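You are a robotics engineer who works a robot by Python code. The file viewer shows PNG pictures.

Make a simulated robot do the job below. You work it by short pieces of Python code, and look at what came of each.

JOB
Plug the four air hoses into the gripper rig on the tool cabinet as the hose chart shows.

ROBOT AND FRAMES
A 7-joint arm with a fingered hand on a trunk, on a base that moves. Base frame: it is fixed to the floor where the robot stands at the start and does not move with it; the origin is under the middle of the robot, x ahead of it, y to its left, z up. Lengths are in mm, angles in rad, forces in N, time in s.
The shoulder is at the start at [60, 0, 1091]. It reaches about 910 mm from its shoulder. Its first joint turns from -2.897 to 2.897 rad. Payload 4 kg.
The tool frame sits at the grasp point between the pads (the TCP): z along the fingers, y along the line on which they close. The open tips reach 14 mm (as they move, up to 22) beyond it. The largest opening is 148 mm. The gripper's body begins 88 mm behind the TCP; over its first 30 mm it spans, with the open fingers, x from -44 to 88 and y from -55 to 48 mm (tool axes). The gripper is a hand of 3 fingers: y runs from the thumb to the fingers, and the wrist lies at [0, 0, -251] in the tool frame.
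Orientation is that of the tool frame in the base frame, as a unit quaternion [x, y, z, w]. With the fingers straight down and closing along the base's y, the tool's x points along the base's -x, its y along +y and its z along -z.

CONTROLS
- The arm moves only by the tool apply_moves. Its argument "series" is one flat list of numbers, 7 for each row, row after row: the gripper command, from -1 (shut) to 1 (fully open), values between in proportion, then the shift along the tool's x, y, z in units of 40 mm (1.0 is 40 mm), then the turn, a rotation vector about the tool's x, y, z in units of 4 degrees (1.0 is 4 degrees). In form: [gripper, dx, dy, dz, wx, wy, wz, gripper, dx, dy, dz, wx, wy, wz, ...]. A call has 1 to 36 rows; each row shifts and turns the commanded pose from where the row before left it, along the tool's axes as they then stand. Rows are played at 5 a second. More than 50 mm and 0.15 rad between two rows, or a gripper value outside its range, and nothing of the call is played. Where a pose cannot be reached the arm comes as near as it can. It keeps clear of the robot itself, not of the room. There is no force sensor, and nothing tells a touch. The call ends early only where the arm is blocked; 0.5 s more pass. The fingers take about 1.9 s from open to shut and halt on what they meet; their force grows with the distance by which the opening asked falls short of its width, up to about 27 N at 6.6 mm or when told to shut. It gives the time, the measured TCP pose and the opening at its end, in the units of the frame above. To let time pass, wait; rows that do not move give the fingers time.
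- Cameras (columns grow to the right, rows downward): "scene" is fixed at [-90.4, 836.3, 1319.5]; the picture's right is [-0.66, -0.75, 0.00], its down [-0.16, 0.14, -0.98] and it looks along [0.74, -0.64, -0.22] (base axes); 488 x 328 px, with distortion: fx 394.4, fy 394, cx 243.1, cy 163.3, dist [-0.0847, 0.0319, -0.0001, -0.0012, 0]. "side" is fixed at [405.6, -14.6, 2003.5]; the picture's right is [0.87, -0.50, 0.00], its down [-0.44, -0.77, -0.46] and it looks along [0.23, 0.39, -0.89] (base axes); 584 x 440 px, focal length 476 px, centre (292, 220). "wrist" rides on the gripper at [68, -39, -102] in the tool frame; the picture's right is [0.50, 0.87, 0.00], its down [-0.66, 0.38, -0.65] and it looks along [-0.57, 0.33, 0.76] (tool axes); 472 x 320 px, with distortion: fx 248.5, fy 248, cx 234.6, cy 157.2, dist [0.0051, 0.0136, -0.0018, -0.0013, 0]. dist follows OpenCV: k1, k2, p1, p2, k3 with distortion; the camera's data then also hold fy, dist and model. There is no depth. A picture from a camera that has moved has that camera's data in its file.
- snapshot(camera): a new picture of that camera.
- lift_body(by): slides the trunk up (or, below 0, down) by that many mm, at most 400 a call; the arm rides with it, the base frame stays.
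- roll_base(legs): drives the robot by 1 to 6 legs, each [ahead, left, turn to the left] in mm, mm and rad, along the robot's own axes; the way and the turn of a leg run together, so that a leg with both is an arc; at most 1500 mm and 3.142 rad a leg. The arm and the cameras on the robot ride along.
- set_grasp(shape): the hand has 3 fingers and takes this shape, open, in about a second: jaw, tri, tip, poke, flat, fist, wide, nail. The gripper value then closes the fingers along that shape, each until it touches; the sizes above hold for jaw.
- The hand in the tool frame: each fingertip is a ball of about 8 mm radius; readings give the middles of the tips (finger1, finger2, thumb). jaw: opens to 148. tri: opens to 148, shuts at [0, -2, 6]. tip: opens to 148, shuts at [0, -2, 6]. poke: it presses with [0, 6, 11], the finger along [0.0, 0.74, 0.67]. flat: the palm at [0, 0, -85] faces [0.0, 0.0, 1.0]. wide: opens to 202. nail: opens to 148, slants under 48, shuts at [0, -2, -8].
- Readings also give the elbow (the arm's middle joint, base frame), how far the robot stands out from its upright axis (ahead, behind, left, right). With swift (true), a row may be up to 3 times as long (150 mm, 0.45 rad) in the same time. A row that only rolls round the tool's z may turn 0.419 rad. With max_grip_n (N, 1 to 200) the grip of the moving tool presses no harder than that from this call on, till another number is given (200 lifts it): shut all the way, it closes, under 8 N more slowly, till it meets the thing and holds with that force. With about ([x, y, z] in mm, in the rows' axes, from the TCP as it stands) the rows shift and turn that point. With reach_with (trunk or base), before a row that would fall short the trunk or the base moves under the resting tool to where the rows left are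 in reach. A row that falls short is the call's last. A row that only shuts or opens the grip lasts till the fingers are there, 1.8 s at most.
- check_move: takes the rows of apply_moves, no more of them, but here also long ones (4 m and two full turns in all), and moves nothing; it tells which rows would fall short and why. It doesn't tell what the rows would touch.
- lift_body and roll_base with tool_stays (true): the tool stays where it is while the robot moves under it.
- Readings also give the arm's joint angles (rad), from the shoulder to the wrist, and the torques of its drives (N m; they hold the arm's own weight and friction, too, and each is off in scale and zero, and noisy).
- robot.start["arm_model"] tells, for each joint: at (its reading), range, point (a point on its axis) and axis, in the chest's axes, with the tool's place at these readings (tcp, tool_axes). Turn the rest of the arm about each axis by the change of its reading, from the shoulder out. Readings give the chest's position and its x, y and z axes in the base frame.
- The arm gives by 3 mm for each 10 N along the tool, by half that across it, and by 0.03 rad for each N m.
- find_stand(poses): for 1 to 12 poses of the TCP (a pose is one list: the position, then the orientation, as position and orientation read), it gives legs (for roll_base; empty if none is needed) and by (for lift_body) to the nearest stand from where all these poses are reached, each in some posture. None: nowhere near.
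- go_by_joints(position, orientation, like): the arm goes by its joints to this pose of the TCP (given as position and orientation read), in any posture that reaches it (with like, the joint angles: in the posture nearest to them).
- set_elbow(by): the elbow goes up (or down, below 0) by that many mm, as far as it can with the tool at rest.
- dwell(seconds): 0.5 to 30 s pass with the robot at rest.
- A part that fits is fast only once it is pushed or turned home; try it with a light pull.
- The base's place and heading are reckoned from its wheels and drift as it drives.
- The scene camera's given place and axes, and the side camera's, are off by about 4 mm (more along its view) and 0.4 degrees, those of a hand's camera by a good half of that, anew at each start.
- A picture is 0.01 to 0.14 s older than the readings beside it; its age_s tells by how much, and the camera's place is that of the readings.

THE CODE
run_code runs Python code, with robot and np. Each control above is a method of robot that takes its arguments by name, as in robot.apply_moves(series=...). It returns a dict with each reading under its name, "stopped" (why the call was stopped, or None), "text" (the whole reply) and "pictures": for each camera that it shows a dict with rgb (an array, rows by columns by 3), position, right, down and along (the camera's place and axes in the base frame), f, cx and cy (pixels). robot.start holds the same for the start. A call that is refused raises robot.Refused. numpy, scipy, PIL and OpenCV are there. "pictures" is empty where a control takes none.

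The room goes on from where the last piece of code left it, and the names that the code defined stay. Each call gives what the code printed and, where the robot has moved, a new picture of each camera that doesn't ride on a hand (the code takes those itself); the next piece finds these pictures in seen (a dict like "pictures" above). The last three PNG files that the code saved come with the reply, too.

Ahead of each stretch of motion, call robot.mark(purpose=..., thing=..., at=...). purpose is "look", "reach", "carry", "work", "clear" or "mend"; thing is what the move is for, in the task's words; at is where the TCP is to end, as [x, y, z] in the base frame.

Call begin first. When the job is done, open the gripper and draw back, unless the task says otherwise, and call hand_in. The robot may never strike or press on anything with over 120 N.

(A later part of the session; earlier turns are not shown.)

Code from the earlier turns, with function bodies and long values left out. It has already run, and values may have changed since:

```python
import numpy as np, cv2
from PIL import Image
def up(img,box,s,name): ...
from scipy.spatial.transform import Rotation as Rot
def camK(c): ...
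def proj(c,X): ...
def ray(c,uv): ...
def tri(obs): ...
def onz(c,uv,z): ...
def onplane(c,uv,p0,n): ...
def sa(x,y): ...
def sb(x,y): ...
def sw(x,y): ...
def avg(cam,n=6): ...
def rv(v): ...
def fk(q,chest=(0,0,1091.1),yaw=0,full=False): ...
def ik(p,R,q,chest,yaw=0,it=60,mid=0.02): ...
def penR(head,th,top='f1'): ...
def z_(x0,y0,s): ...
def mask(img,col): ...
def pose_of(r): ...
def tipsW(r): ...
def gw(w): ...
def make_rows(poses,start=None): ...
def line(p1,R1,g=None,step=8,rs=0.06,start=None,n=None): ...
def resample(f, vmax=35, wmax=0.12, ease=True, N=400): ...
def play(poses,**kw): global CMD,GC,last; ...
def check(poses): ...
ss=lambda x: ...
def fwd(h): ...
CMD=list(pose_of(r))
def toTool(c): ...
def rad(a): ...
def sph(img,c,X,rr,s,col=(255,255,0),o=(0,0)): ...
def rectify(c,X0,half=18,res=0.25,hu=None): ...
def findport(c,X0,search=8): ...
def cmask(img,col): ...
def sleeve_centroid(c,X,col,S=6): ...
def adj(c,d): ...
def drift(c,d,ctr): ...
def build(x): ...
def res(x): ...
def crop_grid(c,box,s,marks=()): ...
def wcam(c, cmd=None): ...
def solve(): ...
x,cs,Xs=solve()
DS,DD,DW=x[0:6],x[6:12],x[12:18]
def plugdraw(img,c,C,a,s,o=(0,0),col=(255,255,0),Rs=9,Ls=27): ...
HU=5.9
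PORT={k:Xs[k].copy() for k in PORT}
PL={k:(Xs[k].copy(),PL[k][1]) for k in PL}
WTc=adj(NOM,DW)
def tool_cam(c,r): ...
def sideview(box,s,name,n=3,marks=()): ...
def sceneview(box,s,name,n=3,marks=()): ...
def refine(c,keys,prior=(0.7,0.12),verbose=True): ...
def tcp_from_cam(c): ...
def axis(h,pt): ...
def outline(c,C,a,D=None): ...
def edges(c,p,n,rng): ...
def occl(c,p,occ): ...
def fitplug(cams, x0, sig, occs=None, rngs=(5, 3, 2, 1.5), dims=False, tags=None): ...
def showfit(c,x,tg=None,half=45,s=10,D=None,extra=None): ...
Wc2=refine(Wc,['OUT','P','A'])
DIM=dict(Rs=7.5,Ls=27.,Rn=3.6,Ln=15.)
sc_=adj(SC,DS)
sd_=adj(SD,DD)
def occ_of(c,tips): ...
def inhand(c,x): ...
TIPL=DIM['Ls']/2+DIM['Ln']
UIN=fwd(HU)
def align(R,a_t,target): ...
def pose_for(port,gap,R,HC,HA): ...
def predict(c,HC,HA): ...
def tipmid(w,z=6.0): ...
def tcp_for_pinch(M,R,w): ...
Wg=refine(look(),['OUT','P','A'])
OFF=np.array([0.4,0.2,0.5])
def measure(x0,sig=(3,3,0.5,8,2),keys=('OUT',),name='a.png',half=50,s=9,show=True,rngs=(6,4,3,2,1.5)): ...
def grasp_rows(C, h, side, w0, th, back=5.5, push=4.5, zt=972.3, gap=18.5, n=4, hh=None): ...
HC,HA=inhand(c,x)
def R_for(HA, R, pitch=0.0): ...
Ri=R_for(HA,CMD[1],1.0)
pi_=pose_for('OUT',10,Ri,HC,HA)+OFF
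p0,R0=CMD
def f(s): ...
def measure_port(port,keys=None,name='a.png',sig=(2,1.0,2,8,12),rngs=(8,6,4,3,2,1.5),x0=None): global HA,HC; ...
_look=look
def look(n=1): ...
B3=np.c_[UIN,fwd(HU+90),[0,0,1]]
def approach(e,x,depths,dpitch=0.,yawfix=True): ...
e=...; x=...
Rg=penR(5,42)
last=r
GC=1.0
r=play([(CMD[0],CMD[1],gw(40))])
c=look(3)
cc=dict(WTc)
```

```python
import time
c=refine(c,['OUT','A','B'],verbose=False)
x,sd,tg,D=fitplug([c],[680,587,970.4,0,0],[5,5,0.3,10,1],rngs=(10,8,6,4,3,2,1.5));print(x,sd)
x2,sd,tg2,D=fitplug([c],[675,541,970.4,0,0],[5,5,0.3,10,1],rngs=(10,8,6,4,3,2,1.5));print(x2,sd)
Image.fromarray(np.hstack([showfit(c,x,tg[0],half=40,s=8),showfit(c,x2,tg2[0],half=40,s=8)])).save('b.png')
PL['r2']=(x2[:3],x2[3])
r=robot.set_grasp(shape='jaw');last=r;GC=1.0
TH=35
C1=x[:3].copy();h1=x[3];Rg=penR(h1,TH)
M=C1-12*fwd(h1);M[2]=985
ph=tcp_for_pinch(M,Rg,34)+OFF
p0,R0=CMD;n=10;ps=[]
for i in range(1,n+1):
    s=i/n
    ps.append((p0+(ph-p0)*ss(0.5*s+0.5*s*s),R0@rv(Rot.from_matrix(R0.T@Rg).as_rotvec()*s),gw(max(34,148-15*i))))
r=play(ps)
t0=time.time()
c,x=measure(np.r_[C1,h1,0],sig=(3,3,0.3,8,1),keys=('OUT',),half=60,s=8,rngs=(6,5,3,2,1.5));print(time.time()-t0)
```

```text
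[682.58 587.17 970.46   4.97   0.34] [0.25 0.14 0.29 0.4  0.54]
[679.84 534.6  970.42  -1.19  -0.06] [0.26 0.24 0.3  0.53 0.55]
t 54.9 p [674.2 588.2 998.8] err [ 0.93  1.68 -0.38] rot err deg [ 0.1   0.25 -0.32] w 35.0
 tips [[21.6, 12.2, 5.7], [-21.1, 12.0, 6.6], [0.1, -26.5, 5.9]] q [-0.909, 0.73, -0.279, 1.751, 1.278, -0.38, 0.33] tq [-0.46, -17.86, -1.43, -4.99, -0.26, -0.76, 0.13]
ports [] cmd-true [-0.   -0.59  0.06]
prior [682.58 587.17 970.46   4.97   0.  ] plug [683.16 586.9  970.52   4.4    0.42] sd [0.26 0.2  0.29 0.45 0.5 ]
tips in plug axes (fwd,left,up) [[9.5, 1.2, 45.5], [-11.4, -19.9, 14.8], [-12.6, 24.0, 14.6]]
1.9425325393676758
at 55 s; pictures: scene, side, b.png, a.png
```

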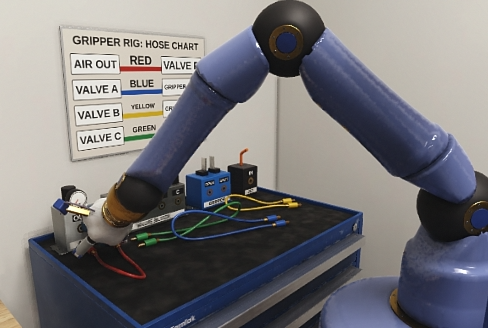

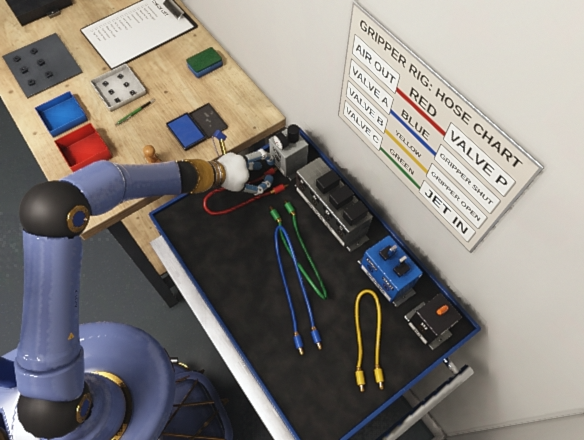

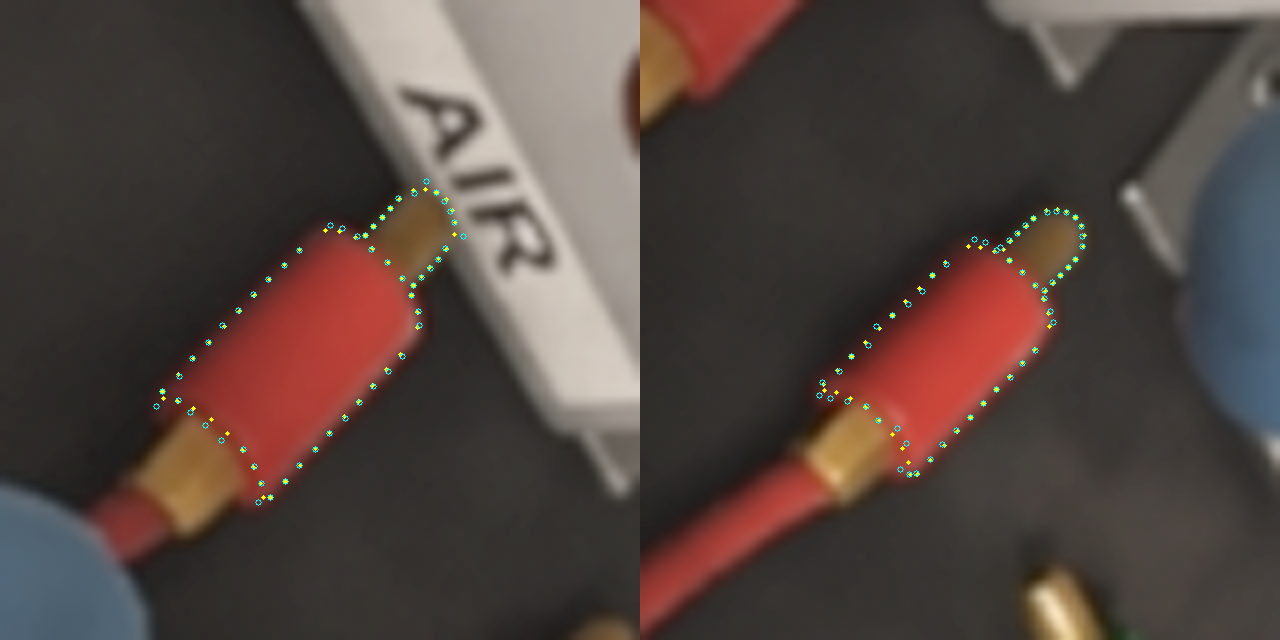

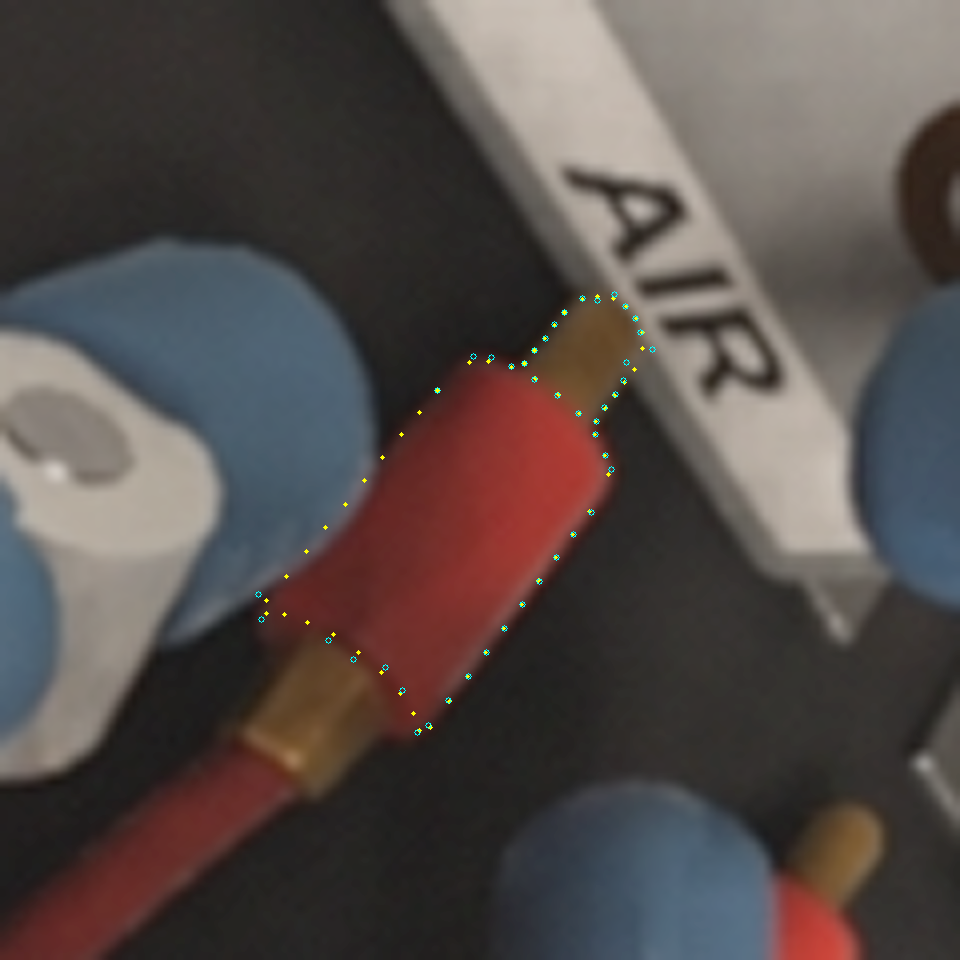

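```python
def fastcam(c):
    K,d,R,t=camK(c)
    def pr(X):
        Y=(X-t)@R.T;x=Y[...,0]/Y[...,2];y=Y[...,1]/Y[...,2];r2=x*x+y*y
        k=1+d[0]*r2+d[1]*r2*r2
        return np.stack([K[0,0]*(x*k+2*d[2]*x*y+d[3]*(r2+2*x*x))+K[0,2],K[1,1]*(y*k+d[2]*(r2+2*y*y)+2*d[3]*x*y)+K[1,2]],-1)
    return pr,t,R
def cr(a,b): return np.array([a[1]*b[2]-a[2]*b[1],a[2]*b[0]-a[0]*b[2],a[0]*b[1]-a[1]*b[0]])
_ts=np.linspace(-11.5,11.5,10);_ph=np.radians(np.linspace(-65,65,9));_p2=np.radians(np.linspace(-60,60,7))
def out3(t,x):
    Rs,Ls,Rn_,Ln=DIM['Rs'],DIM['Ls'],DIM['Rn'],DIM['Ln']
    C=x[:3];a=axis(x[3],x[4]);e=t-C;ea=e@a;u=e-ea*a;du=np.sqrt(u@u);u=u/du;v=cr(a,u)
    hid=max(0,-(ea-Ls/2)/du)*np.sqrt(Rs**2-Rn_**2)
    tn=np.linspace(Ls/2+min(hid+1,Ln-Rn_-1),Ls/2+Ln-Rn_,5)
    Pn=[];N=[]
    for R_,ts in((Rs,_ts),(Rn_,tn)):
        k=R_/du
        for sg in(1,-1):
            n=k*u+sg*np.sqrt(1-k*k)*v;Pn.append(C+ts[:,None]*a+R_*n);N.append(np.tile(n,(len(ts),1)))
    ring=np.cos(_ph)[:,None]*u+np.sin(_ph)[:,None]*v
    for sg in(1,-1): Pn.append(C+a*sg*Ls/2+Rs*ring);N.append(np.tile(sg*a,(9,1)))
    cc=C+a*(Ls/2+Ln-Rn_);w=t-cc;w/=np.sqrt(w@w);f_=cr(v,w);f_*=np.sign(f_@a)
    n=np.cos(_p2)[:,None]*f_+np.sin(_p2)[:,None]*v;Pn.append(cc+Rn_*n);N.append(n)
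    ins=np.vstack([C+_ts[::2,None]*a+Rs*(np.cos(q)*u+np.sin(q)*v) for q in(-.9,0,.9)]+[C+tn[2:,None]*a,cc[None]+a*1.5])
    return np.vstack(Pn),np.vstack(N),ins
def colp(v,col):
    r,g,b=v[...,0]+4,v[...,1]+4,v[...,2]+4
    if col=='r': return (r>1.55*g)
    if col=='g': return (g>1.25*r)&(g>1.15*b)
    if col=='b': return (b>1.6*r)&(b>1.38*g)
    if col=='y': return (r>1.6*b)&(g>1.45*b)&(g>0.72*r)
    if col=='n': return (r>1.4*b)&(g>1.15*b)&(r<1.7*g)
def ffit(c,x0,sig,col,occ=(),starts=((0,0,0,0,0),),rngs=(7,5,3,2,1.5)):
    pr,t,R=fastcam(c);im=np.sqrt(c['rgb'].astype(np.float32)+10);raw=c['rgb'].astype(np.float32)
    x0=np.array(x0,float);sig=np.array(sig,float)
    if len(occ):
        OX=np.array([o[0] for o in occ]);op=pr(OX);orad=np.array([o[1] for o in occ])*c['f']/((OX-t)@R[2])+1
        free=lambda p:(np.linalg.norm(p[:,None]-op[None],axis=2)>orad).all(1)
    else: free=lambda p:np.ones(len(p),bool)
    best=None
    for st in starts:
        x=x0+st
        for rng in rngs:
            X,N,ins=out3(t,x);p=pr(X);n=pr(X+0.3*N)-p;n/=np.linalg.norm(n,axis=1)[:,None]
            s=np.arange(-rng-1,rng+1.01,0.25);Q=(p[:,None]+s[None,:,None]*n[:,None]).astype(np.float32)
            v=cv2.remap(im,Q[...,0],Q[...,1],cv2.INTER_CUBIC);g=np.linalg.norm(v[:,4:]-v[:,:-4],axis=2);sm=s[2:-2]
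            i=(g*np.exp(-0.5*(sm/(rng*0.9))**2)).argmax(1)
            ww=g**3*(np.abs(np.arange(len(sm))[None]-i[:,None])<=3);off=(ww*sm).sum(1)/(ww.sum(1)+1e-9)
            ok=(g[np.arange(len(i)),i]>0.45)&free(p);q=p+off[:,None]*n
            J=np.stack([((pr(out3(t,x+0.05*np.eye(5)[k])[0])-p)*n).sum(1)/0.05 for k in range(5)],1)
            dx=np.zeros(5)
            for it,sc in enumerate((max(.5,rng/2),max(.5,rng/4),.5,.5)):
                e=J@dx-off;wt=ok/(1+(e/sc)**2)/0.25
                Hs=J.T@(J*wt[:,None])+np.diag(1/sig**2)
                dx=np.linalg.solve(Hs,J.T@(wt*off)-(x-x0)/sig**2)
            x=x+dx
        X,N,ins=out3(t,x);pi=pr(ins).astype(np.float32);v=cv2.remap(raw,pi[None,:,0],pi[None,:,1],cv2.INTER_LINEAR)[0]
        fr=free(pi);good=np.r_[colp(v[:15],col),colp(v[15:],'n')]
        cs_=(good&fr).sum()/max(1,fr.sum());ed=(ok*np.exp(-(J@dx-off)**2/0.5)).sum()/max(8,free(p).sum())
        score=cs_+ed-0.01*(((x-x0)/sig)**2).sum()
        if best is None or score>best[0]: best=(score,x,np.sqrt(np.diag(np.linalg.inv(Hs))),(cs_,ed),(p,q,ok))
    return best
_rr=np.linspace(0.5,12,16);_pa=np.linspace(0,2*np.pi,24,endpoint=False)
def fport(c,X0,occ=(),search=3.):
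    pr,t,R=fastcam(c);e1=-fwd(HU+90);e2=np.array([0,0,-1.])
    s=np.arange(-16,16.01,0.25);a,b=np.meshgrid(s,s);p=pr(X0+a[...,None]*e1+b[...,None]*e2).astype(np.float32)
    im=cv2.remap(c['rgb'].astype(np.float32),p[...,0],p[...,1],cv2.INTER_CUBIC)
    H,Wd=c['rgb'].shape[:2];vis=((p[...,0]>1)&(p[...,0]<Wd-2)&(p[...,1]>1)&(p[...,1]<H-2))
    for X,rr in occ: vis&=np.linalg.norm(p-pr(X),axis=2)>rr*c['f']/((X-t)@R[2])+2
    vis=vis.astype(np.float32)
    dx=(_rr[:,None]*np.cos(_pa)).ravel();dy=(_rr[:,None]*np.sin(_pa)).ravel()
    o=np.zeros(2)
    for st,h in((0.75,search),(0.25,0.75),(0.06,0.24)):
        g=np.arange(-h,h+1e-6,st);O=np.stack(np.meshgrid(g,g),-1).reshape(-1,2)+o
        U_=((O[:,:1]+dx+16)*4).astype(np.float32);V_=((O[:,1:]+dy+16)*4).astype(np.float32)
        v=cv2.remap(im,U_,V_,cv2.INTER_LINEAR).reshape(len(O),16,24,3);w=cv2.remap(vis,U_,V_,cv2.INTER_NEAREST).reshape(len(O),16,24,1)
        mr=(v*w).sum(2,keepdims=True)/(w.sum(2,keepdims=True)+1e-6);m=(v*w).sum((1,2),keepdims=True)/(w.sum((1,2),keepdims=True)+1e-6)
        sc=1-((v-mr)**2*w).sum((1,2,3))/(((v-m)**2*w).sum((1,2,3))+1e-6);k=sc.argmax();o=O[k]
    return o[0]*e1+o[1]*e2,sc[k],w[k].mean()
def fingers_occ(c,tips):
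    p,R=tcp_from_cam(c);o=[]
    for t,a in zip(tips,(30,150,-90)):
        t=np.array(t);d=0.66*rad(a)+np.array([0,0,-0.75])
        o.append([(R@(t+d*s)+p,10.5) for s in (2,8,14,20,30)])
    return o
def see(keys,x0,sig,col,starts=((0,0,0,0,0),),port=None):
    global HC,HA
    c=look(1);oc=fingers_occ(c,last['fingertips']);used=[]
    Am=np.eye(3)/0.7**2;bm=np.zeros(3)
    for k in keys:
        d,sc,vis=fport(c,PORT[k],oc[0]+oc[1]+oc[2])
        if sc>0.82 and vis>0.55:
            v=PORT[k]-c['position'];L=np.linalg.norm(v);v/=L;Mx=(np.eye(3)-np.outer(v,v))/(0.1+L/700)**2
            Am+=Mx;bm+=Mx@(-d);used.append(k)
    c['position']=c['position']+np.linalg.solve(Am,bm);oc=fingers_occ(c,last['fingertips'])
    pt,Rt=tcp_from_cam(c)
    if x0 is None: x0=predict(c,HC,HA)
    score,x,sd,qual,dr=ffit(c,x0,sig,col,oc[0]+oc[2],starts)
    T=np.array(last['fingertips'])@Rt.T+pt;a=axis(x[3],x[4]);l=fwd(x[3]+90);u=cr(a,l)
    o=dict(c=c,x=x,sd=sd,qual=qual,dr=dr,tips=(T-x[:3])@np.c_[a,l,u],port=port,tcp=pt,ok=qual[0]>0.7 and qual[1]>0.4)
    print('  ports',used,'cmd-true',CMD[0]-pt,'plug',x,'q',np.round(qual,2),'tips',o['tips'].round(1).tolist())
    if port:
        o['e']=(x[:3]+a*TIPL-PORT[port])@B3;print('  NIPPLE (in,left,up)',o['e'],'yaw',round(x[3]-HU,1),'pitch',round(x[4],1))
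    if o['ok']: HC,HA=inhand(c,x)
    SEEN.append(o);return o
SEEN=[]
def tile(o,half=55,s=6):
    c=o['c'];x=o['x'];uv=proj(c,x[:3]+axis(x[3],x[4])*10)[0];x0=int(np.clip(uv[0]-half,0,472-2*half));y0=int(np.clip(uv[1]-half,0,320-2*half))
    im=crop_grid(c,(x0,y0,x0+2*half,y0+2*half),s);p,q,ok=o['dr'];f=lambda q:tuple(((q-[x0,y0]+.5)*s-.5).round().astype(int).tolist())
    for i in range(len(p)): cv2.circle(im,f(p[i]),2 if ok[i] else 1,(0,255,255) if ok[i] else (255,255,0),-1)
    if o['port']:
        for q in proj(c,[PORT[o['port']]-UIN*t for t in (0,5,10,15,20)]): cv2.drawMarker(im,f(q),(0,255,0),0,7)
    return im
def tiles(L,name='a.png',**k):
    T=[tile(o,**k) for o in L]
    if len(T)>2:
        if len(T)%2: T.append(T[0]*0)
        im=np.vstack([np.hstack(T[i:i+2]) for i in range(0,len(T),2)])
    else: im=np.hstack(T)
    Image.fromarray(im).save(name)
t0=time.time();s_=robot.snapshot(camera='wrist');print('snap',time.time()-t0)
t0=time.time();o=see(['OUT'],[683,587,970.4,4.5,0],(3,3,.3,8,1),'r');print(time.time()-t0)
PS=((0,0,0,0,0),(0,0,-1.5,0,9),(0,0,0,0,-9))
t0=time.time();o=see(['OUT'],[683,587,970.4,4.5,0],(3,3,.3,8,1),'r',starts=PS);print(time.time()-t0)
tiles([o])
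```

```text
snap 0.625180721282959
  ports ['OUT'] cmd-true [ 0.09 -0.75  0.32] plug [682.85 587.15 970.46   4.65   0.88] q [1.   0.74] tips [[10.0, 1.1, 45.2], [-11.1, -20.0, 14.7], [-12.2, 23.9, 14.5]]
0.4203188419342041
  ports ['OUT'] cmd-true [ 0.09 -0.75  0.32] plug [682.7  587.17 970.5    4.72   1.04] q [1.   0.73] tips [[10.3, 1.0, 45.1], [-11.0, -20.0, 14.7], [-12.0, 23.9, 14.5]]
0.4005007743835449
at 55 s; pictures: a.png
```

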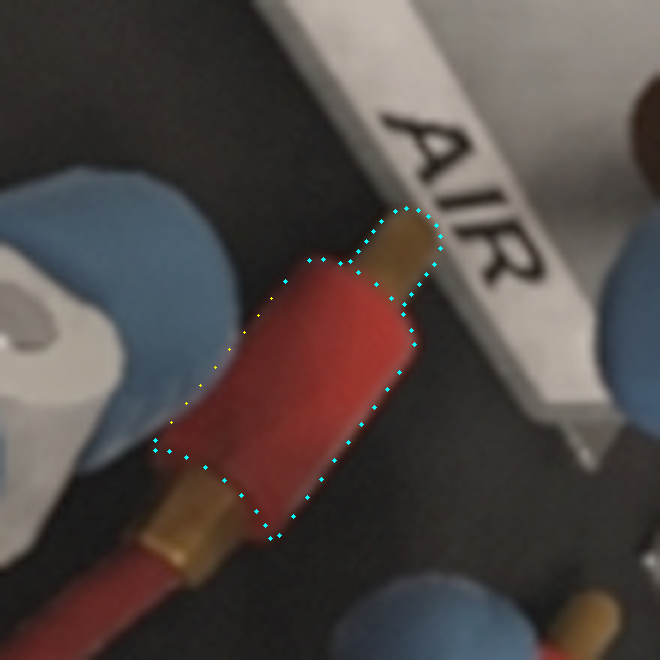

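```python
C1=o['x'][:3].copy();h1=o['x'][3]
Rg=penR(h1,TH)
M=C1-4.5*fwd(h1);M[2]=966.8
pG=tcp_for_pinch(M,Rg,17)+OFF+[0,-0.4,0]
bk=-fwd(h1)
ps=[(pG+[0,0,15]+4*bk,Rg,gw(27)),(pG+[0,0,10]+2*bk,Rg,gw(27)),(pG+[0,0,6],Rg,gw(27)),(pG+[0,0,2.5],Rg,gw(27)),(pG+[0,0,1],Rg,gw(22)),(pG,Rg,gw(16)),(pG,Rg,gw(16))]
r=play(ps,max_grip_n=5)
L=[see(['OUT'],np.r_[C1,h1,0],(3,1.5,1,8,4),'r')]
r=robot.dwell(seconds=1.5);last=r;print(r['time_s'],r['grip_width'],r['fingertips'],r['joint torques'])
L.append(see(['OUT'],np.r_[C1,h1,0],(3,1.5,1,8,4),'r'))
tiles(L)
```

```text
t 56.7 p [677.  587.5 977.4] err [-1.44  0.92 -0.1 ] rot err deg [ 0.25  0.27 -0.12] w 18.9
 tips [[8.1, 5.5, 2.9], [-12.0, 9.1, 5.5], [-0.4, -15.0, 4.2]] q [-0.88, 0.778, -0.253, 1.735, 1.185, -0.398, 0.424] tq [0.44, -14.8, -1.87, -3.47, 0.04, -0.45, 0.06]
  ports ['OUT'] cmd-true [ 0.62 -0.5  -0.63] plug [682.79 587.54 970.69   4.54   0.34] q [1.   0.78] tips [[3.1, -0.8, 13.7], [-3.9, -13.9, -0.6], [-6.1, 12.8, -1.3]]
58.3 19.4 [[6.9, 4.1, 2.3], [-12.2, 8.0, 5.8], [-0.4, -15.0, 4.2]] [0.23, -15.6, -1.8, -3.65, 0.01, -0.5, 0.05]
  ports ['OUT'] cmd-true [ 0.63 -0.31 -0.58] plug [682.69 587.43 970.54   4.94  -0.05] q [1.   0.85] tips [[1.6, -0.3, 12.8], [-4.0, -13.1, -1.2], [-5.9, 12.7, -1.2]]
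at 58 s; pictures: scene, side, a.png
```

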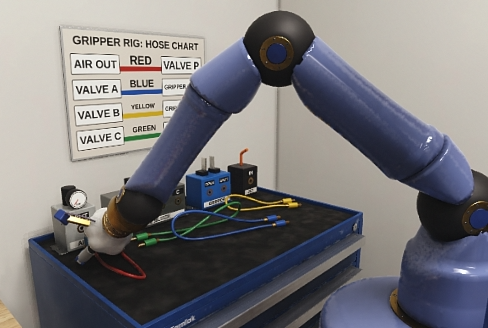

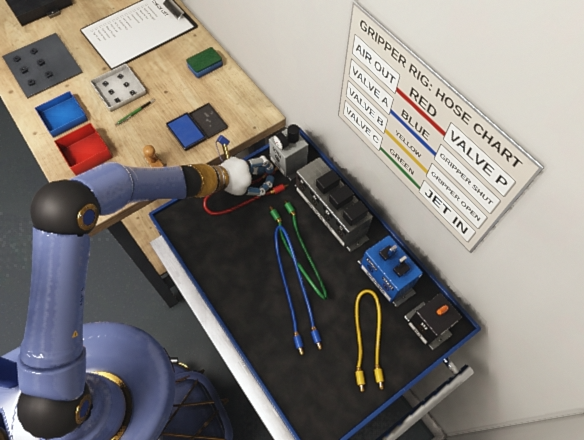

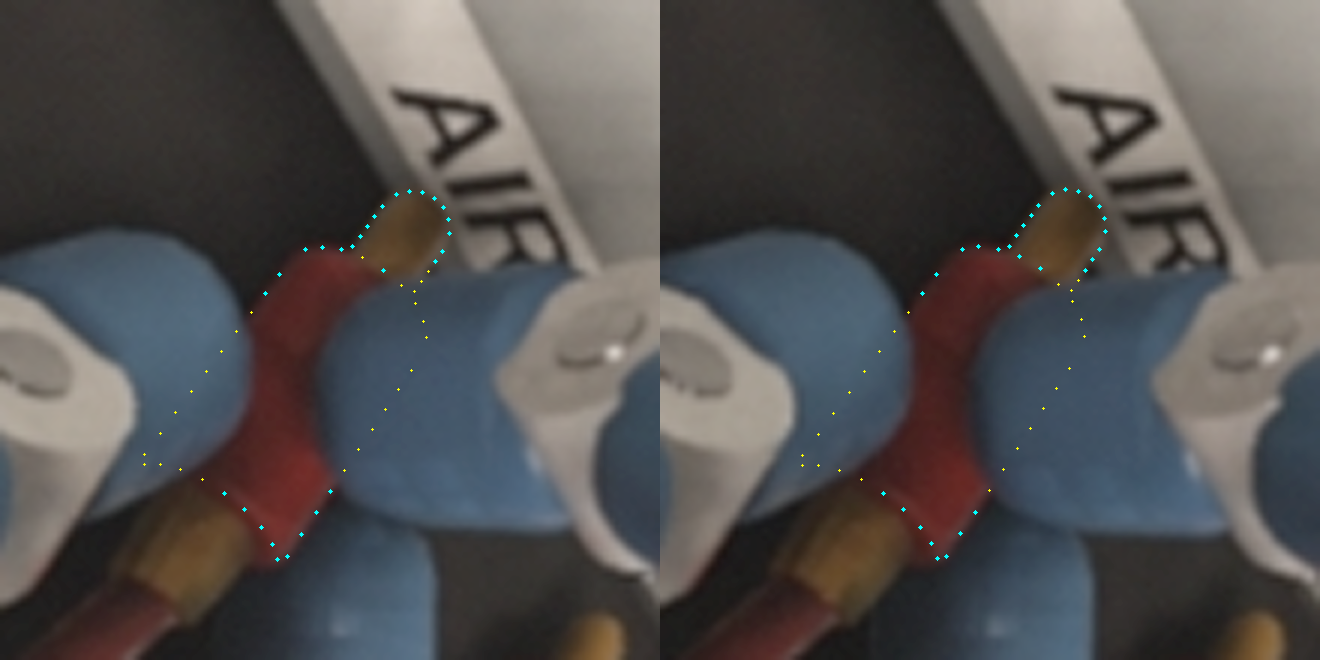

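```python
r=play([(CMD[0],CMD[1],GC)]*2,max_grip_n=2.5)
L=[see(['OUT'],np.r_[C1,h1,0],(3,1.5,1,8,4),'r')]
r=robot.dwell(seconds=0.5);last=r;print(r['time_s'],r['grip_width'],r['fingertips'],r['joint torques'])
L.append(see(['OUT'],np.r_[C1,h1,0],(3,1.5,1,8,4),'r'))
tiles(L)
```

```text
t 59.2 p [676.7 587.1 977.6] err [-1.74  0.52  0.1 ] rot err deg [ 0.1   0.25 -0.07] w 17.9
 tips [[9.5, 6.3, 4.0], [-12.7, 8.5, 4.7], [0.2, -15.0, 4.4]] q [-0.881, 0.778, -0.253, 1.737, 1.187, -0.398, 0.422] tq [0.07, -15.12, -1.63, -3.4, 0.06, -0.37, 0.04]
  ports ['OUT'] cmd-true [ 0.81 -0.1  -0.89] plug [682.1  587.19 970.79   5.04   1.61] q [1.   0.75] tips [[5.7, -0.9, 14.4], [-4.7, -13.8, -0.6], [-5.1, 13.0, -0.7]]
59.7 18.2 [[10.0, 4.7, 4.2], [-12.7, 8.5, 4.7], [0.2, -15.0, 4.4]] [0.06, -15.07, -1.5, -3.59, 0.01, -0.42, 0.06]
  ports ['OUT'] cmd-true [ 0.83 -0.17 -0.85] plug [682.41 587.05 970.66   4.88   0.99] q [1.   0.76] tips [[5.2, 1.0, 14.2], [-4.9, -13.6, -0.5], [-5.4, 13.2, -0.7]]
at 60 s; pictures: scene, side, a.png
```

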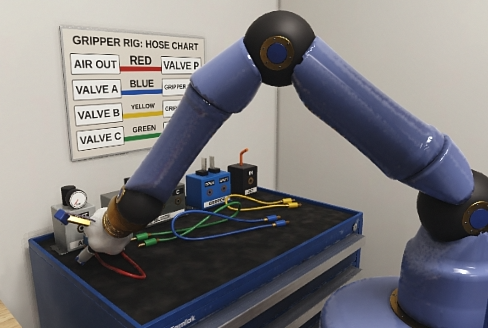

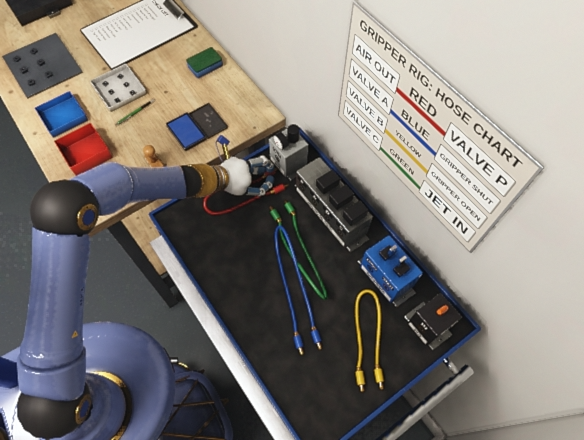

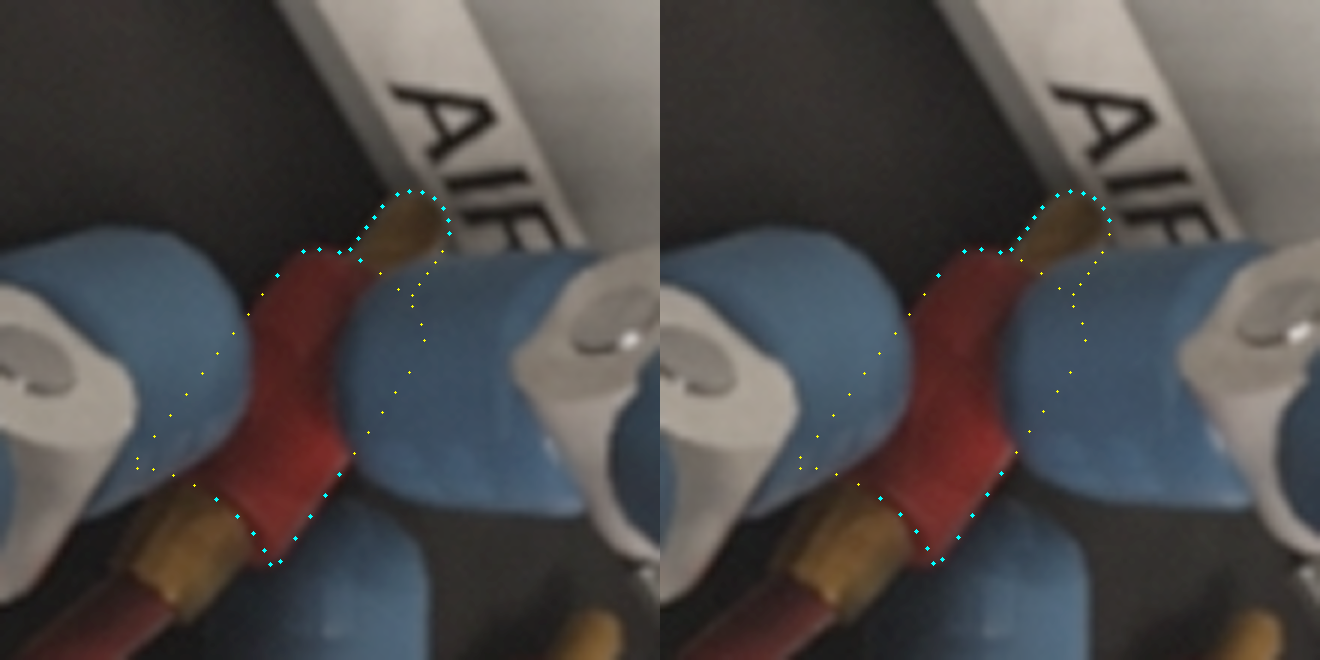

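```python
robot.mark(purpose='carry',thing='red hose plug to AIR OUT',at=[693,591,1019])
Ri=R_for(HA,CMD[1],-2.0)
pi_=pose_for('OUT',8,Ri,HC,HA)+OFF
p0,R0=CMD
def f(s):
    d=pi_-p0
    return p0+np.array([d[0]*min(1,s*2.5),d[1]*s,d[2]*s]),R0@rv(Rot.from_matrix(R0.T@Ri).as_rotvec()*ss(s)),GC
r=play(resample(f,vmax=11))
SG=(2,1.0,2,8,12)
L=[see(['OUT'],None,SG,'r',PS,'OUT')]
o=L[-1]
if o['ok'] and abs(o['e'][1])<6 and abs(o['e'][2])<8:
    robot.mark(purpose='work',thing='red hose plug into AIR OUT',at=[693,591,1019])
    r=play(approach(o['e'],o['x'],[-6,-3,0,3,6],dpitch=-max(0,o['x'][4]-4)))
    L.append(see(['OUT'],None,SG,'r',PS,'OUT'))
tiles(L)
```

```text
t 61.3 p [ 670.9  588.1 1020.8] err [ 1.5   0.08 -0.42] rot err deg [-0.1   0.16 -0.39] w 18.3
 tips [[10.0, 5.6, 4.0], [-13.9, 7.7, 4.3], [-0.1, -15.6, 4.4]] q [-0.902, 0.672, -0.286, 1.73, 1.564, -0.319, 0.003] tq [-0.44, -16.64, -1.65, -5.59, -0.32, -0.52, 0.1]
  ports ['OUT'] cmd-true [-0.63  0.89  0.69] plug [ 675.16  587.06 1012.59    1.76    8.75] q [1.  0.7] tips [[7.2, 1.0, 13.5], [-6.1, -13.5, -0.2], [-7.5, 13.6, 0.1]]
  NIPPLE (in,left,up) [-6.74 -3.28  5.14] yaw -4.1 pitch 8.7
t 63.0 p [ 680.3  589.1 1016.7] err [-2.   -1.12 -2.12] rot err deg [-0.14  0.08 -0.46] w 16.6
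 tips [[13.2, 6.4, 5.9], [-12.9, 7.1, 4.7], [-0.1, -15.6, 4.4]] q [-0.745, 0.667, -0.145, 1.662, 1.833, -0.278, -0.4] tq [-0.85, -17.25, -0.98, -5.49, -0.27, -0.06, 0.12]
  ports [] cmd-true [1.08 0.84 1.  ] plug [ 686.77  591.2  1006.99    2.82   12.96] q [0.  0.4] tips [[12.2, 1.1, 15.1], [-5.4, -14.2, 3.3], [-8.6, 11.6, 4.1]]
  NIPPLE (in,left,up) [4.87 0.2  1.59] yaw -3.1 pitch 13.0
at 63 s; pictures: scene, side, a.png
```

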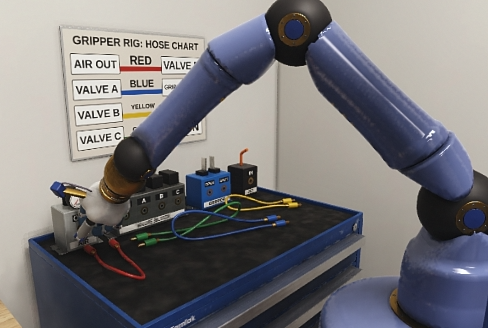

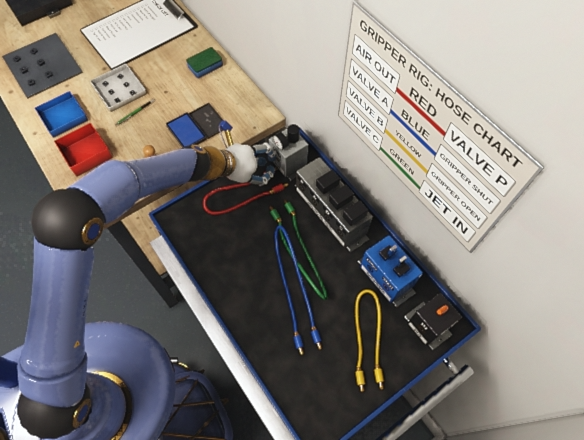

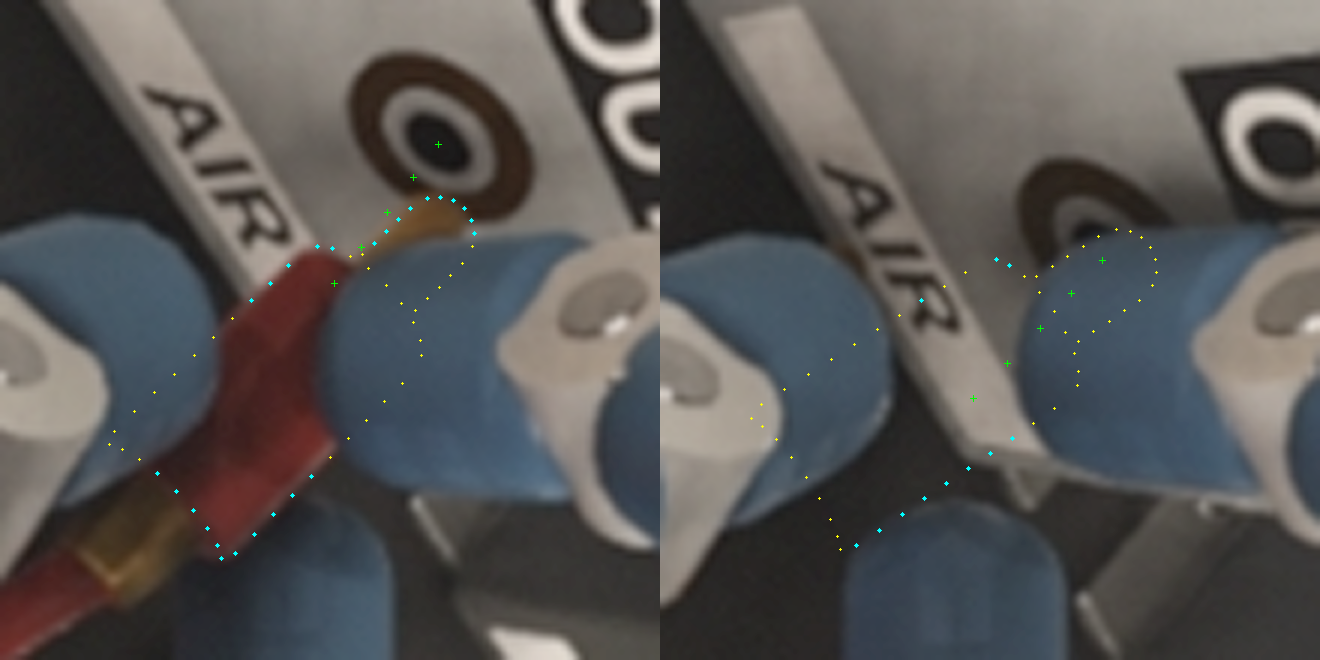

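```python
robot.mark(purpose='mend',thing='red hose plug',at=[678,587,978])
Rg=penR(4.5,TH)
M=np.array([683,587,985.])-12*fwd(4.5)
ph=tcp_for_pinch(M,Rg,34)+OFF
ps=line(ph,Rg,n=4);ps=[(p+np.array([-4,0,0])*k,R,gw(w_)) for (p,R,g),k,w_ in zip(ps,(1,1,.5,0),(18,24,30,34))]
r=play(ps)
ST=[(0,a,0,b,0) for a in(-4,0,4) for b in(-8,0,8)]
o=see(['OUT'],[682,587,970.4,4.5,0],(4,4,.3,10,1),'r',ST);tiles([o])
```

```text
t 64.2 p [673.4 585.5 997.6] err [-0.28 -0.94 -1.58] rot err deg [-0.17  0.53 -0.02] w 34.8
 tips [[20.8, 12.4, 5.9], [-21.1, 12.4, 6.1], [0.4, -25.5, 5.7]] q [-1.018, 0.759, -0.429, 1.751, 1.285, -0.298, 0.393] tq [-0.57, -16.75, -2.64, -5.39, -0.13, -0.87, 0.06]
  ports ['OUT'] cmd-true [0.49 0.87 0.98] plug [682.81 588.11 970.42   4.49   0.25] q [1.   0.89] tips [[9.3, -2.1, 44.0], [-11.8, -23.1, 14.5], [-12.3, 20.5, 14.4]]
at 64 s; pictures: scene, side, a.png
```

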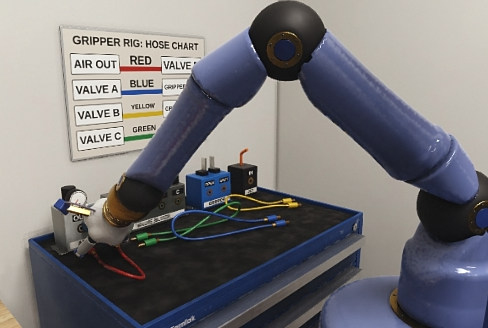

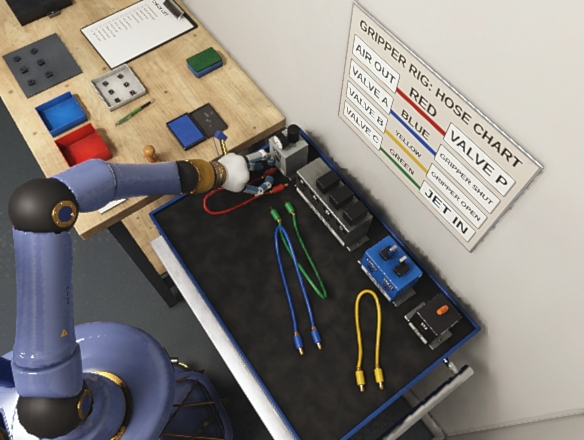

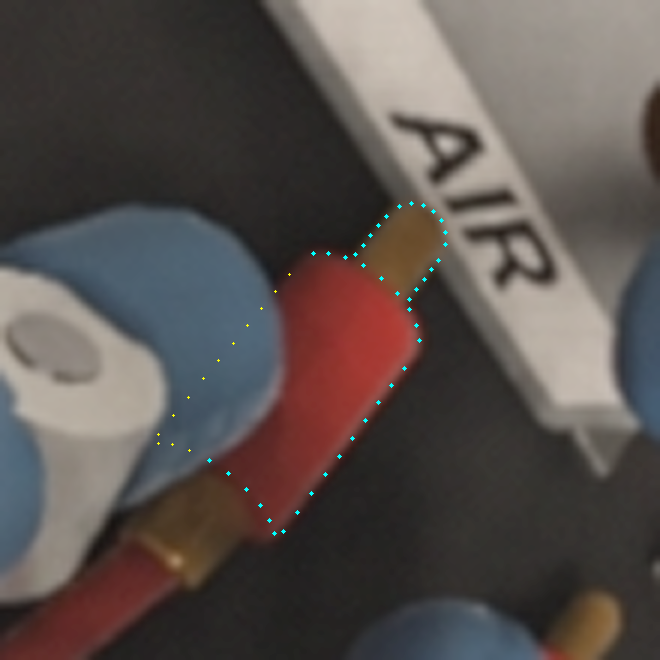

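```python
def pinch_rows(C,h,back=5.5,zt=967.2,w=16,hh=None,bk=4,lat=0.):
    R=penR(h if hh is None else hh,TH);M=np.array(C,float)-back*fwd(h)+lat*fwd(h+90);M[2]=zt
    pG=tcp_for_pinch(M,R,17)+OFF;b=-fwd(h)
    return [(pG+[0,0,15]+bk*b,R,gw(27)),(pG+[0,0,10]+bk/2*b,R,gw(27)),(pG+[0,0,6],R,gw(27)),(pG+[0,0,2.5],R,gw(27)),(pG+[0,0,1],R,gw(22)),(pG,R,gw(w)),(pG,R,gw(w))]
C1=o['x'][:3].copy();h1=o['x'][3]
r=play(pinch_rows(C1,h1,lat=0.3),max_grip_n=2.5)
L=[see(['OUT'],np.r_[C1,h1,0],(3,1.5,1,8,4),'r')]
robot.mark(purpose='carry',thing='red hose plug to AIR OUT',at=[690,591,1019])
def tilt_in_hand(HC,HA,deg,R):
    # plug pivots nose-up about the pinch line
    ax=R.T@(-fwd(np.degrees(np.arctan2((R@HA)[1],(R@HA)[0]))+90));Q=rv(ax*np.radians(deg));pv=tipmid(15,4.5)
    return pv+Q@(HC-pv),Q@HA
HC,HA=tilt_in_hand(HC,HA,10,CMD[1])
Ri=R_for(HA,CMD[1],0.0)
pi_=pose_for('OUT',7,Ri,HC,HA)+OFF
p0,R0=CMD
def f(s):
    d=pi_-p0
    return p0+np.array([d[0]*min(1,s*2.5),d[1]*s,d[2]*s]),R0@rv(Rot.from_matrix(R0.T@Ri).as_rotvec()*ss(s)),GC
r=play(resample(f,vmax=12))
o=see(['OUT'],None,SG,'r',PS,'OUT');L.append(o)
robot.mark(purpose='work',thing='red hose plug into AIR OUT',at=[690,591,1019])
for d in (-2.5,0.5,3):
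    if not(o['ok'] and abs(o['e'][1])<6 and abs(o['e'][2])<8): break
    if d>1 and np.hypot(*o['e'][1:])>2.5: break
    r=play(approach(o['e'],o['x'],[(d+o['e'][0])/2,d],yawfix=d<0))
    o=see(['OUT'],None,SG,'r',PS,'OUT');L.append(o)
tiles(L[1:])
```

```text
t 66.0 p [676.5 589.7 976.9] err [-1.02  1.53 -1.  ] rot err deg [ 0.01 -0.07  0.01] w 21.0
 tips [[14.5, 7.4, 4.3], [-14.5, 9.3, 4.7], [0.7, -16.0, 4.7]] q [-0.986, 0.806, -0.386, 1.733, 1.19, -0.337, 0.49] tq [0.75, -14.95, -2.39, -2.92, 0.09, -0.38, 0.01]
  ports ['OUT'] cmd-true [ 0.98 -0.68 -0.61] plug [682.74 589.06 970.4    4.98  -0.31] q [1.   0.81] tips [[6.5, 1.1, 19.0], [-7.0, -15.0, -1.1], [-6.5, 14.5, -0.7]]
t 67.6 p [ 667.2  588.6 1018.6] err [-2.87  0.34 -1.51] rot err deg [-0.06  0.06 -0.06] w 17.7
 tips [[13.8, 7.4, 5.6], [-12.0, 7.7, 4.4], [0.7, -16.0, 4.7]] q [-0.813, 0.66, -0.195, 1.662, 2.025, -0.33, -0.504] tq [-0.08, -17.2, -0.82, -5.71, -0.27, -0.03, 0.1]
  ports ['OUT'] cmd-true [2.38 0.66 1.21] plug [ 672.58  589.11 1007.94    7.3    17.97] q [0.   0.28] tips [[15.1, -0.9, 14.2], [-5.6, -13.5, 5.2], [-5.4, 13.4, 4.2]]
  NIPPLE (in,left,up) [-10.1    1.73   4.94] yaw 1.4 pitch 18.0
at 68 s; pictures: scene, side, a.png
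```

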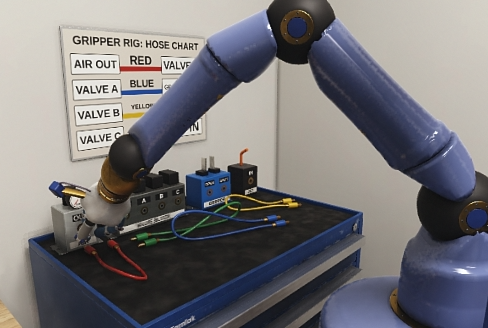

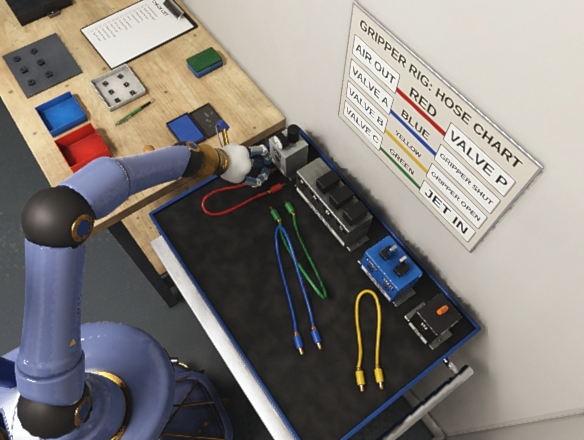

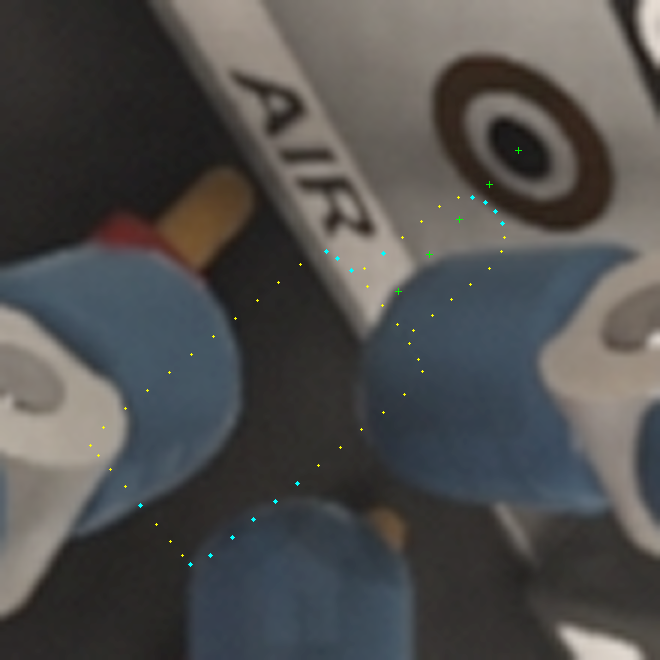

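```python
robot.mark(purpose='mend',thing='red hose plug',at=[678,587,978])
Rg=penR(4.5,TH)
M=np.array([681,588,985.])-12*fwd(4.5)
ph=tcp_for_pinch(M,Rg,34)+OFF
ps=[(p,R,gw(w_)) for (p,R,g),w_ in zip(line(ph,Rg,n=3),(24,30,34))]
r=play(ps)
ST=[(c_,a,0,b,0) for a in(-4,0,4) for b in(-8,0,8) for c_ in(0,-6)]
o=see(['OUT'],[682,588,970.4,4.5,0],(5,4,.3,10,1),'r',ST);tiles([o])
sd1=adj(avg('side',3),DD)
def sidefit(c,x0,col,span=4):
    st=[(a,b,0,h,0) for a in(-span,0,span) for b in(-span,0,span) for h in(-8,0,8)]
    return ffit(c,x0,(6,6,.1,12,.5),col,(),st,rngs=(2.5,2,1.5,1.2))
s2=sidefit(sd1,np.r_[PL['r2'][0],PL['r2'][1],0],'r');print(s2[1],s2[3])
s0=sidefit(sd_,np.r_[627.7,549.3,970.4,-3,0],'r');print('start r2 by side',s0[1],'wrist fit 627.7 549.3')
s0=sidefit(sd_,np.r_[632.3,589,970.4,0,0],'r');print('start r1 by side',s0[1],'wrist fit 632.3 589')
im=crop_grid(sd1,(240,150,310,215),14)
for q in s2[4][0]: cv2.circle(im,tuple(((q-[240,150]+.5)*14-.5).round().astype(int).tolist()),2,(255,255,0),-1)
Image.fromarray(im).save('b.png')
```

```text
t 68.7 p [671.4 588.9 997.9] err [-0.28  1.46 -1.28] rot err deg [0.06 0.2  0.  ] w 32.9
 tips [[22.3, 12.5, 6.3], [-21.7, 12.5, 5.9], [0.3, -25.2, 6.3]] q [-1.114, 0.792, -0.553, 1.751, 1.274, -0.239, 0.469] tq [-0.44, -17.35, -3.46, -4.87, 0.11, -0.8, -0.07]
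  ports ['OUT'] cmd-true [ 0.13 -0.58  0.92] plug [677.97 588.32 970.52   5.71   1.68] q [0.93 0.77] tips [[14.8, 0.2, 44.6], [-8.9, -21.3, 14.3], [-7.5, 22.4, 14.3]]
[675.8  540.65 970.42  -0.34  -0.06] (np.float64(1.0), np.float64(0.8833546904400007))
start r2 by side [628.59 550.09 970.4   -5.29  -0.05] wrist fit 627.7 549.3
start r1 by side [632.44 590.3  970.4   -0.42  -0.  ] wrist fit 632.3 589
at 69 s; pictures: scene, side, a.png, b.png
```

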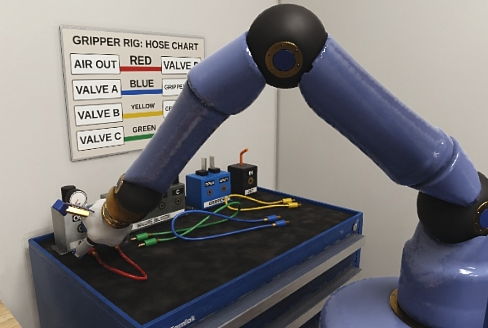

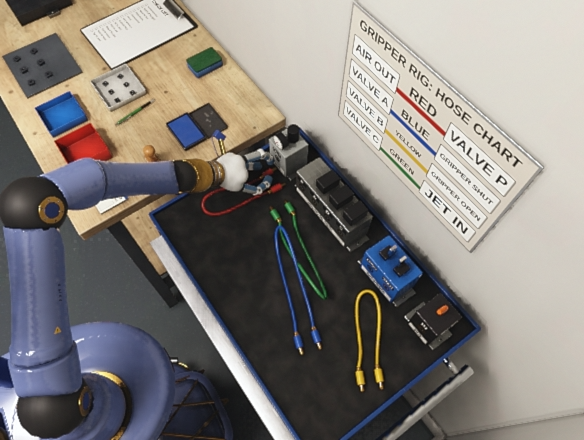

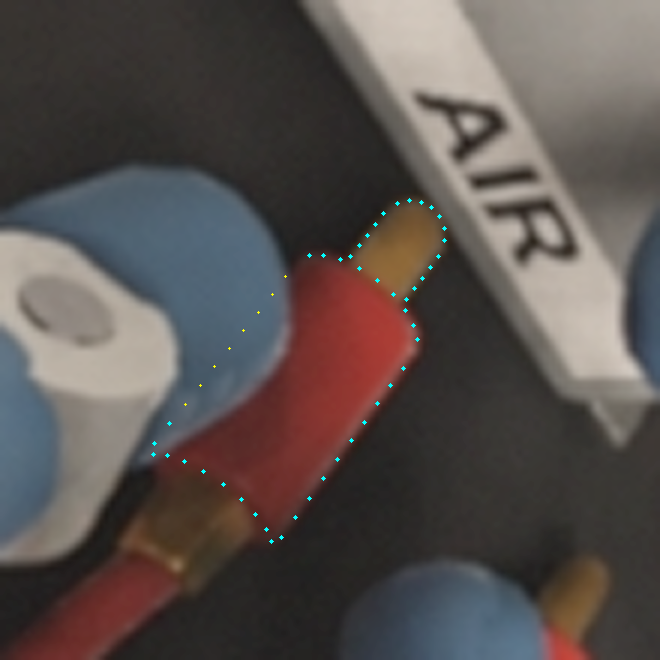

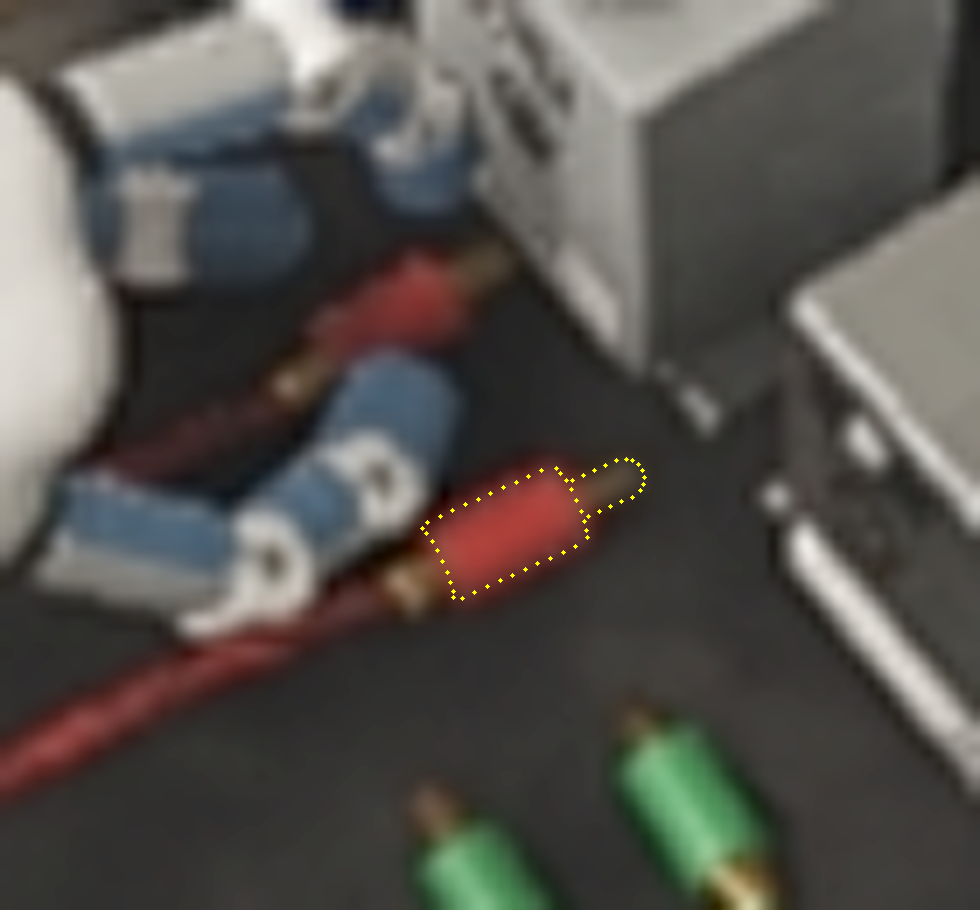

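```python
VL=fwd(HU+90)
def topview(c,z,u0,u1,v0,v1,res=0.25):
    pr,t,R=fastcam(c);a,b=np.meshgrid(np.arange(v0,v1,res),np.arange(u1,u0,-res*4))
    X=PORT['OUT']*[1,1,0]+b[...,None]*UIN+a[...,None]*VL+[0,0,z];p=pr(X).astype(np.float32)
    im=cv2.remap(c['rgb'],p[...,0],p[...,1],cv2.INTER_CUBIC)
    return (np.clip(im/255.,0,1)**0.6*255).astype(np.uint8),((t-PORT['OUT'])@VL,t[2])
rows=[]
for nm,c in [('Wa',cs['Wa']),('Wb',cs['Wb']),('Wc',Wc2),('Wg',Wg),('now',o['c']),('side',sd_),('scene',sc_),('W1',cs['W1'])]:
    im,cp=topview(c,974,-110,-10,40,100,0.125);im=cv2.resize(im,(480,150));print(nm,np.round(cp,1))
    for v in range(40,100,5): cv2.line(im,((v-40)*8,0),((v-40)*8,8),(255,255,0));cv2.putText(im,str(v),((v-40)*8-6,20),0,0.35,(255,255,0))
    cv2.putText(im,nm,(2,140),0,0.5,(255,255,0));rows.append(im)
Image.fromarray(np.hstack([np.vstack(rows[:4]),np.vstack(rows[4:])])).resize((1440,900)).save('a.png')
```

```text
Wa [  83.5 1183.4]
Wb [  80.8 1119.2]
Wc [  87.1 1097.9]
Wg [  80.3 1091.5]
now [  67.8 1085.1]
side [-573.6 2003.4]
scene [ 327.1 1319. ]
W1 [-400.  1401.1]
at 69 s; pictures: a.png
```

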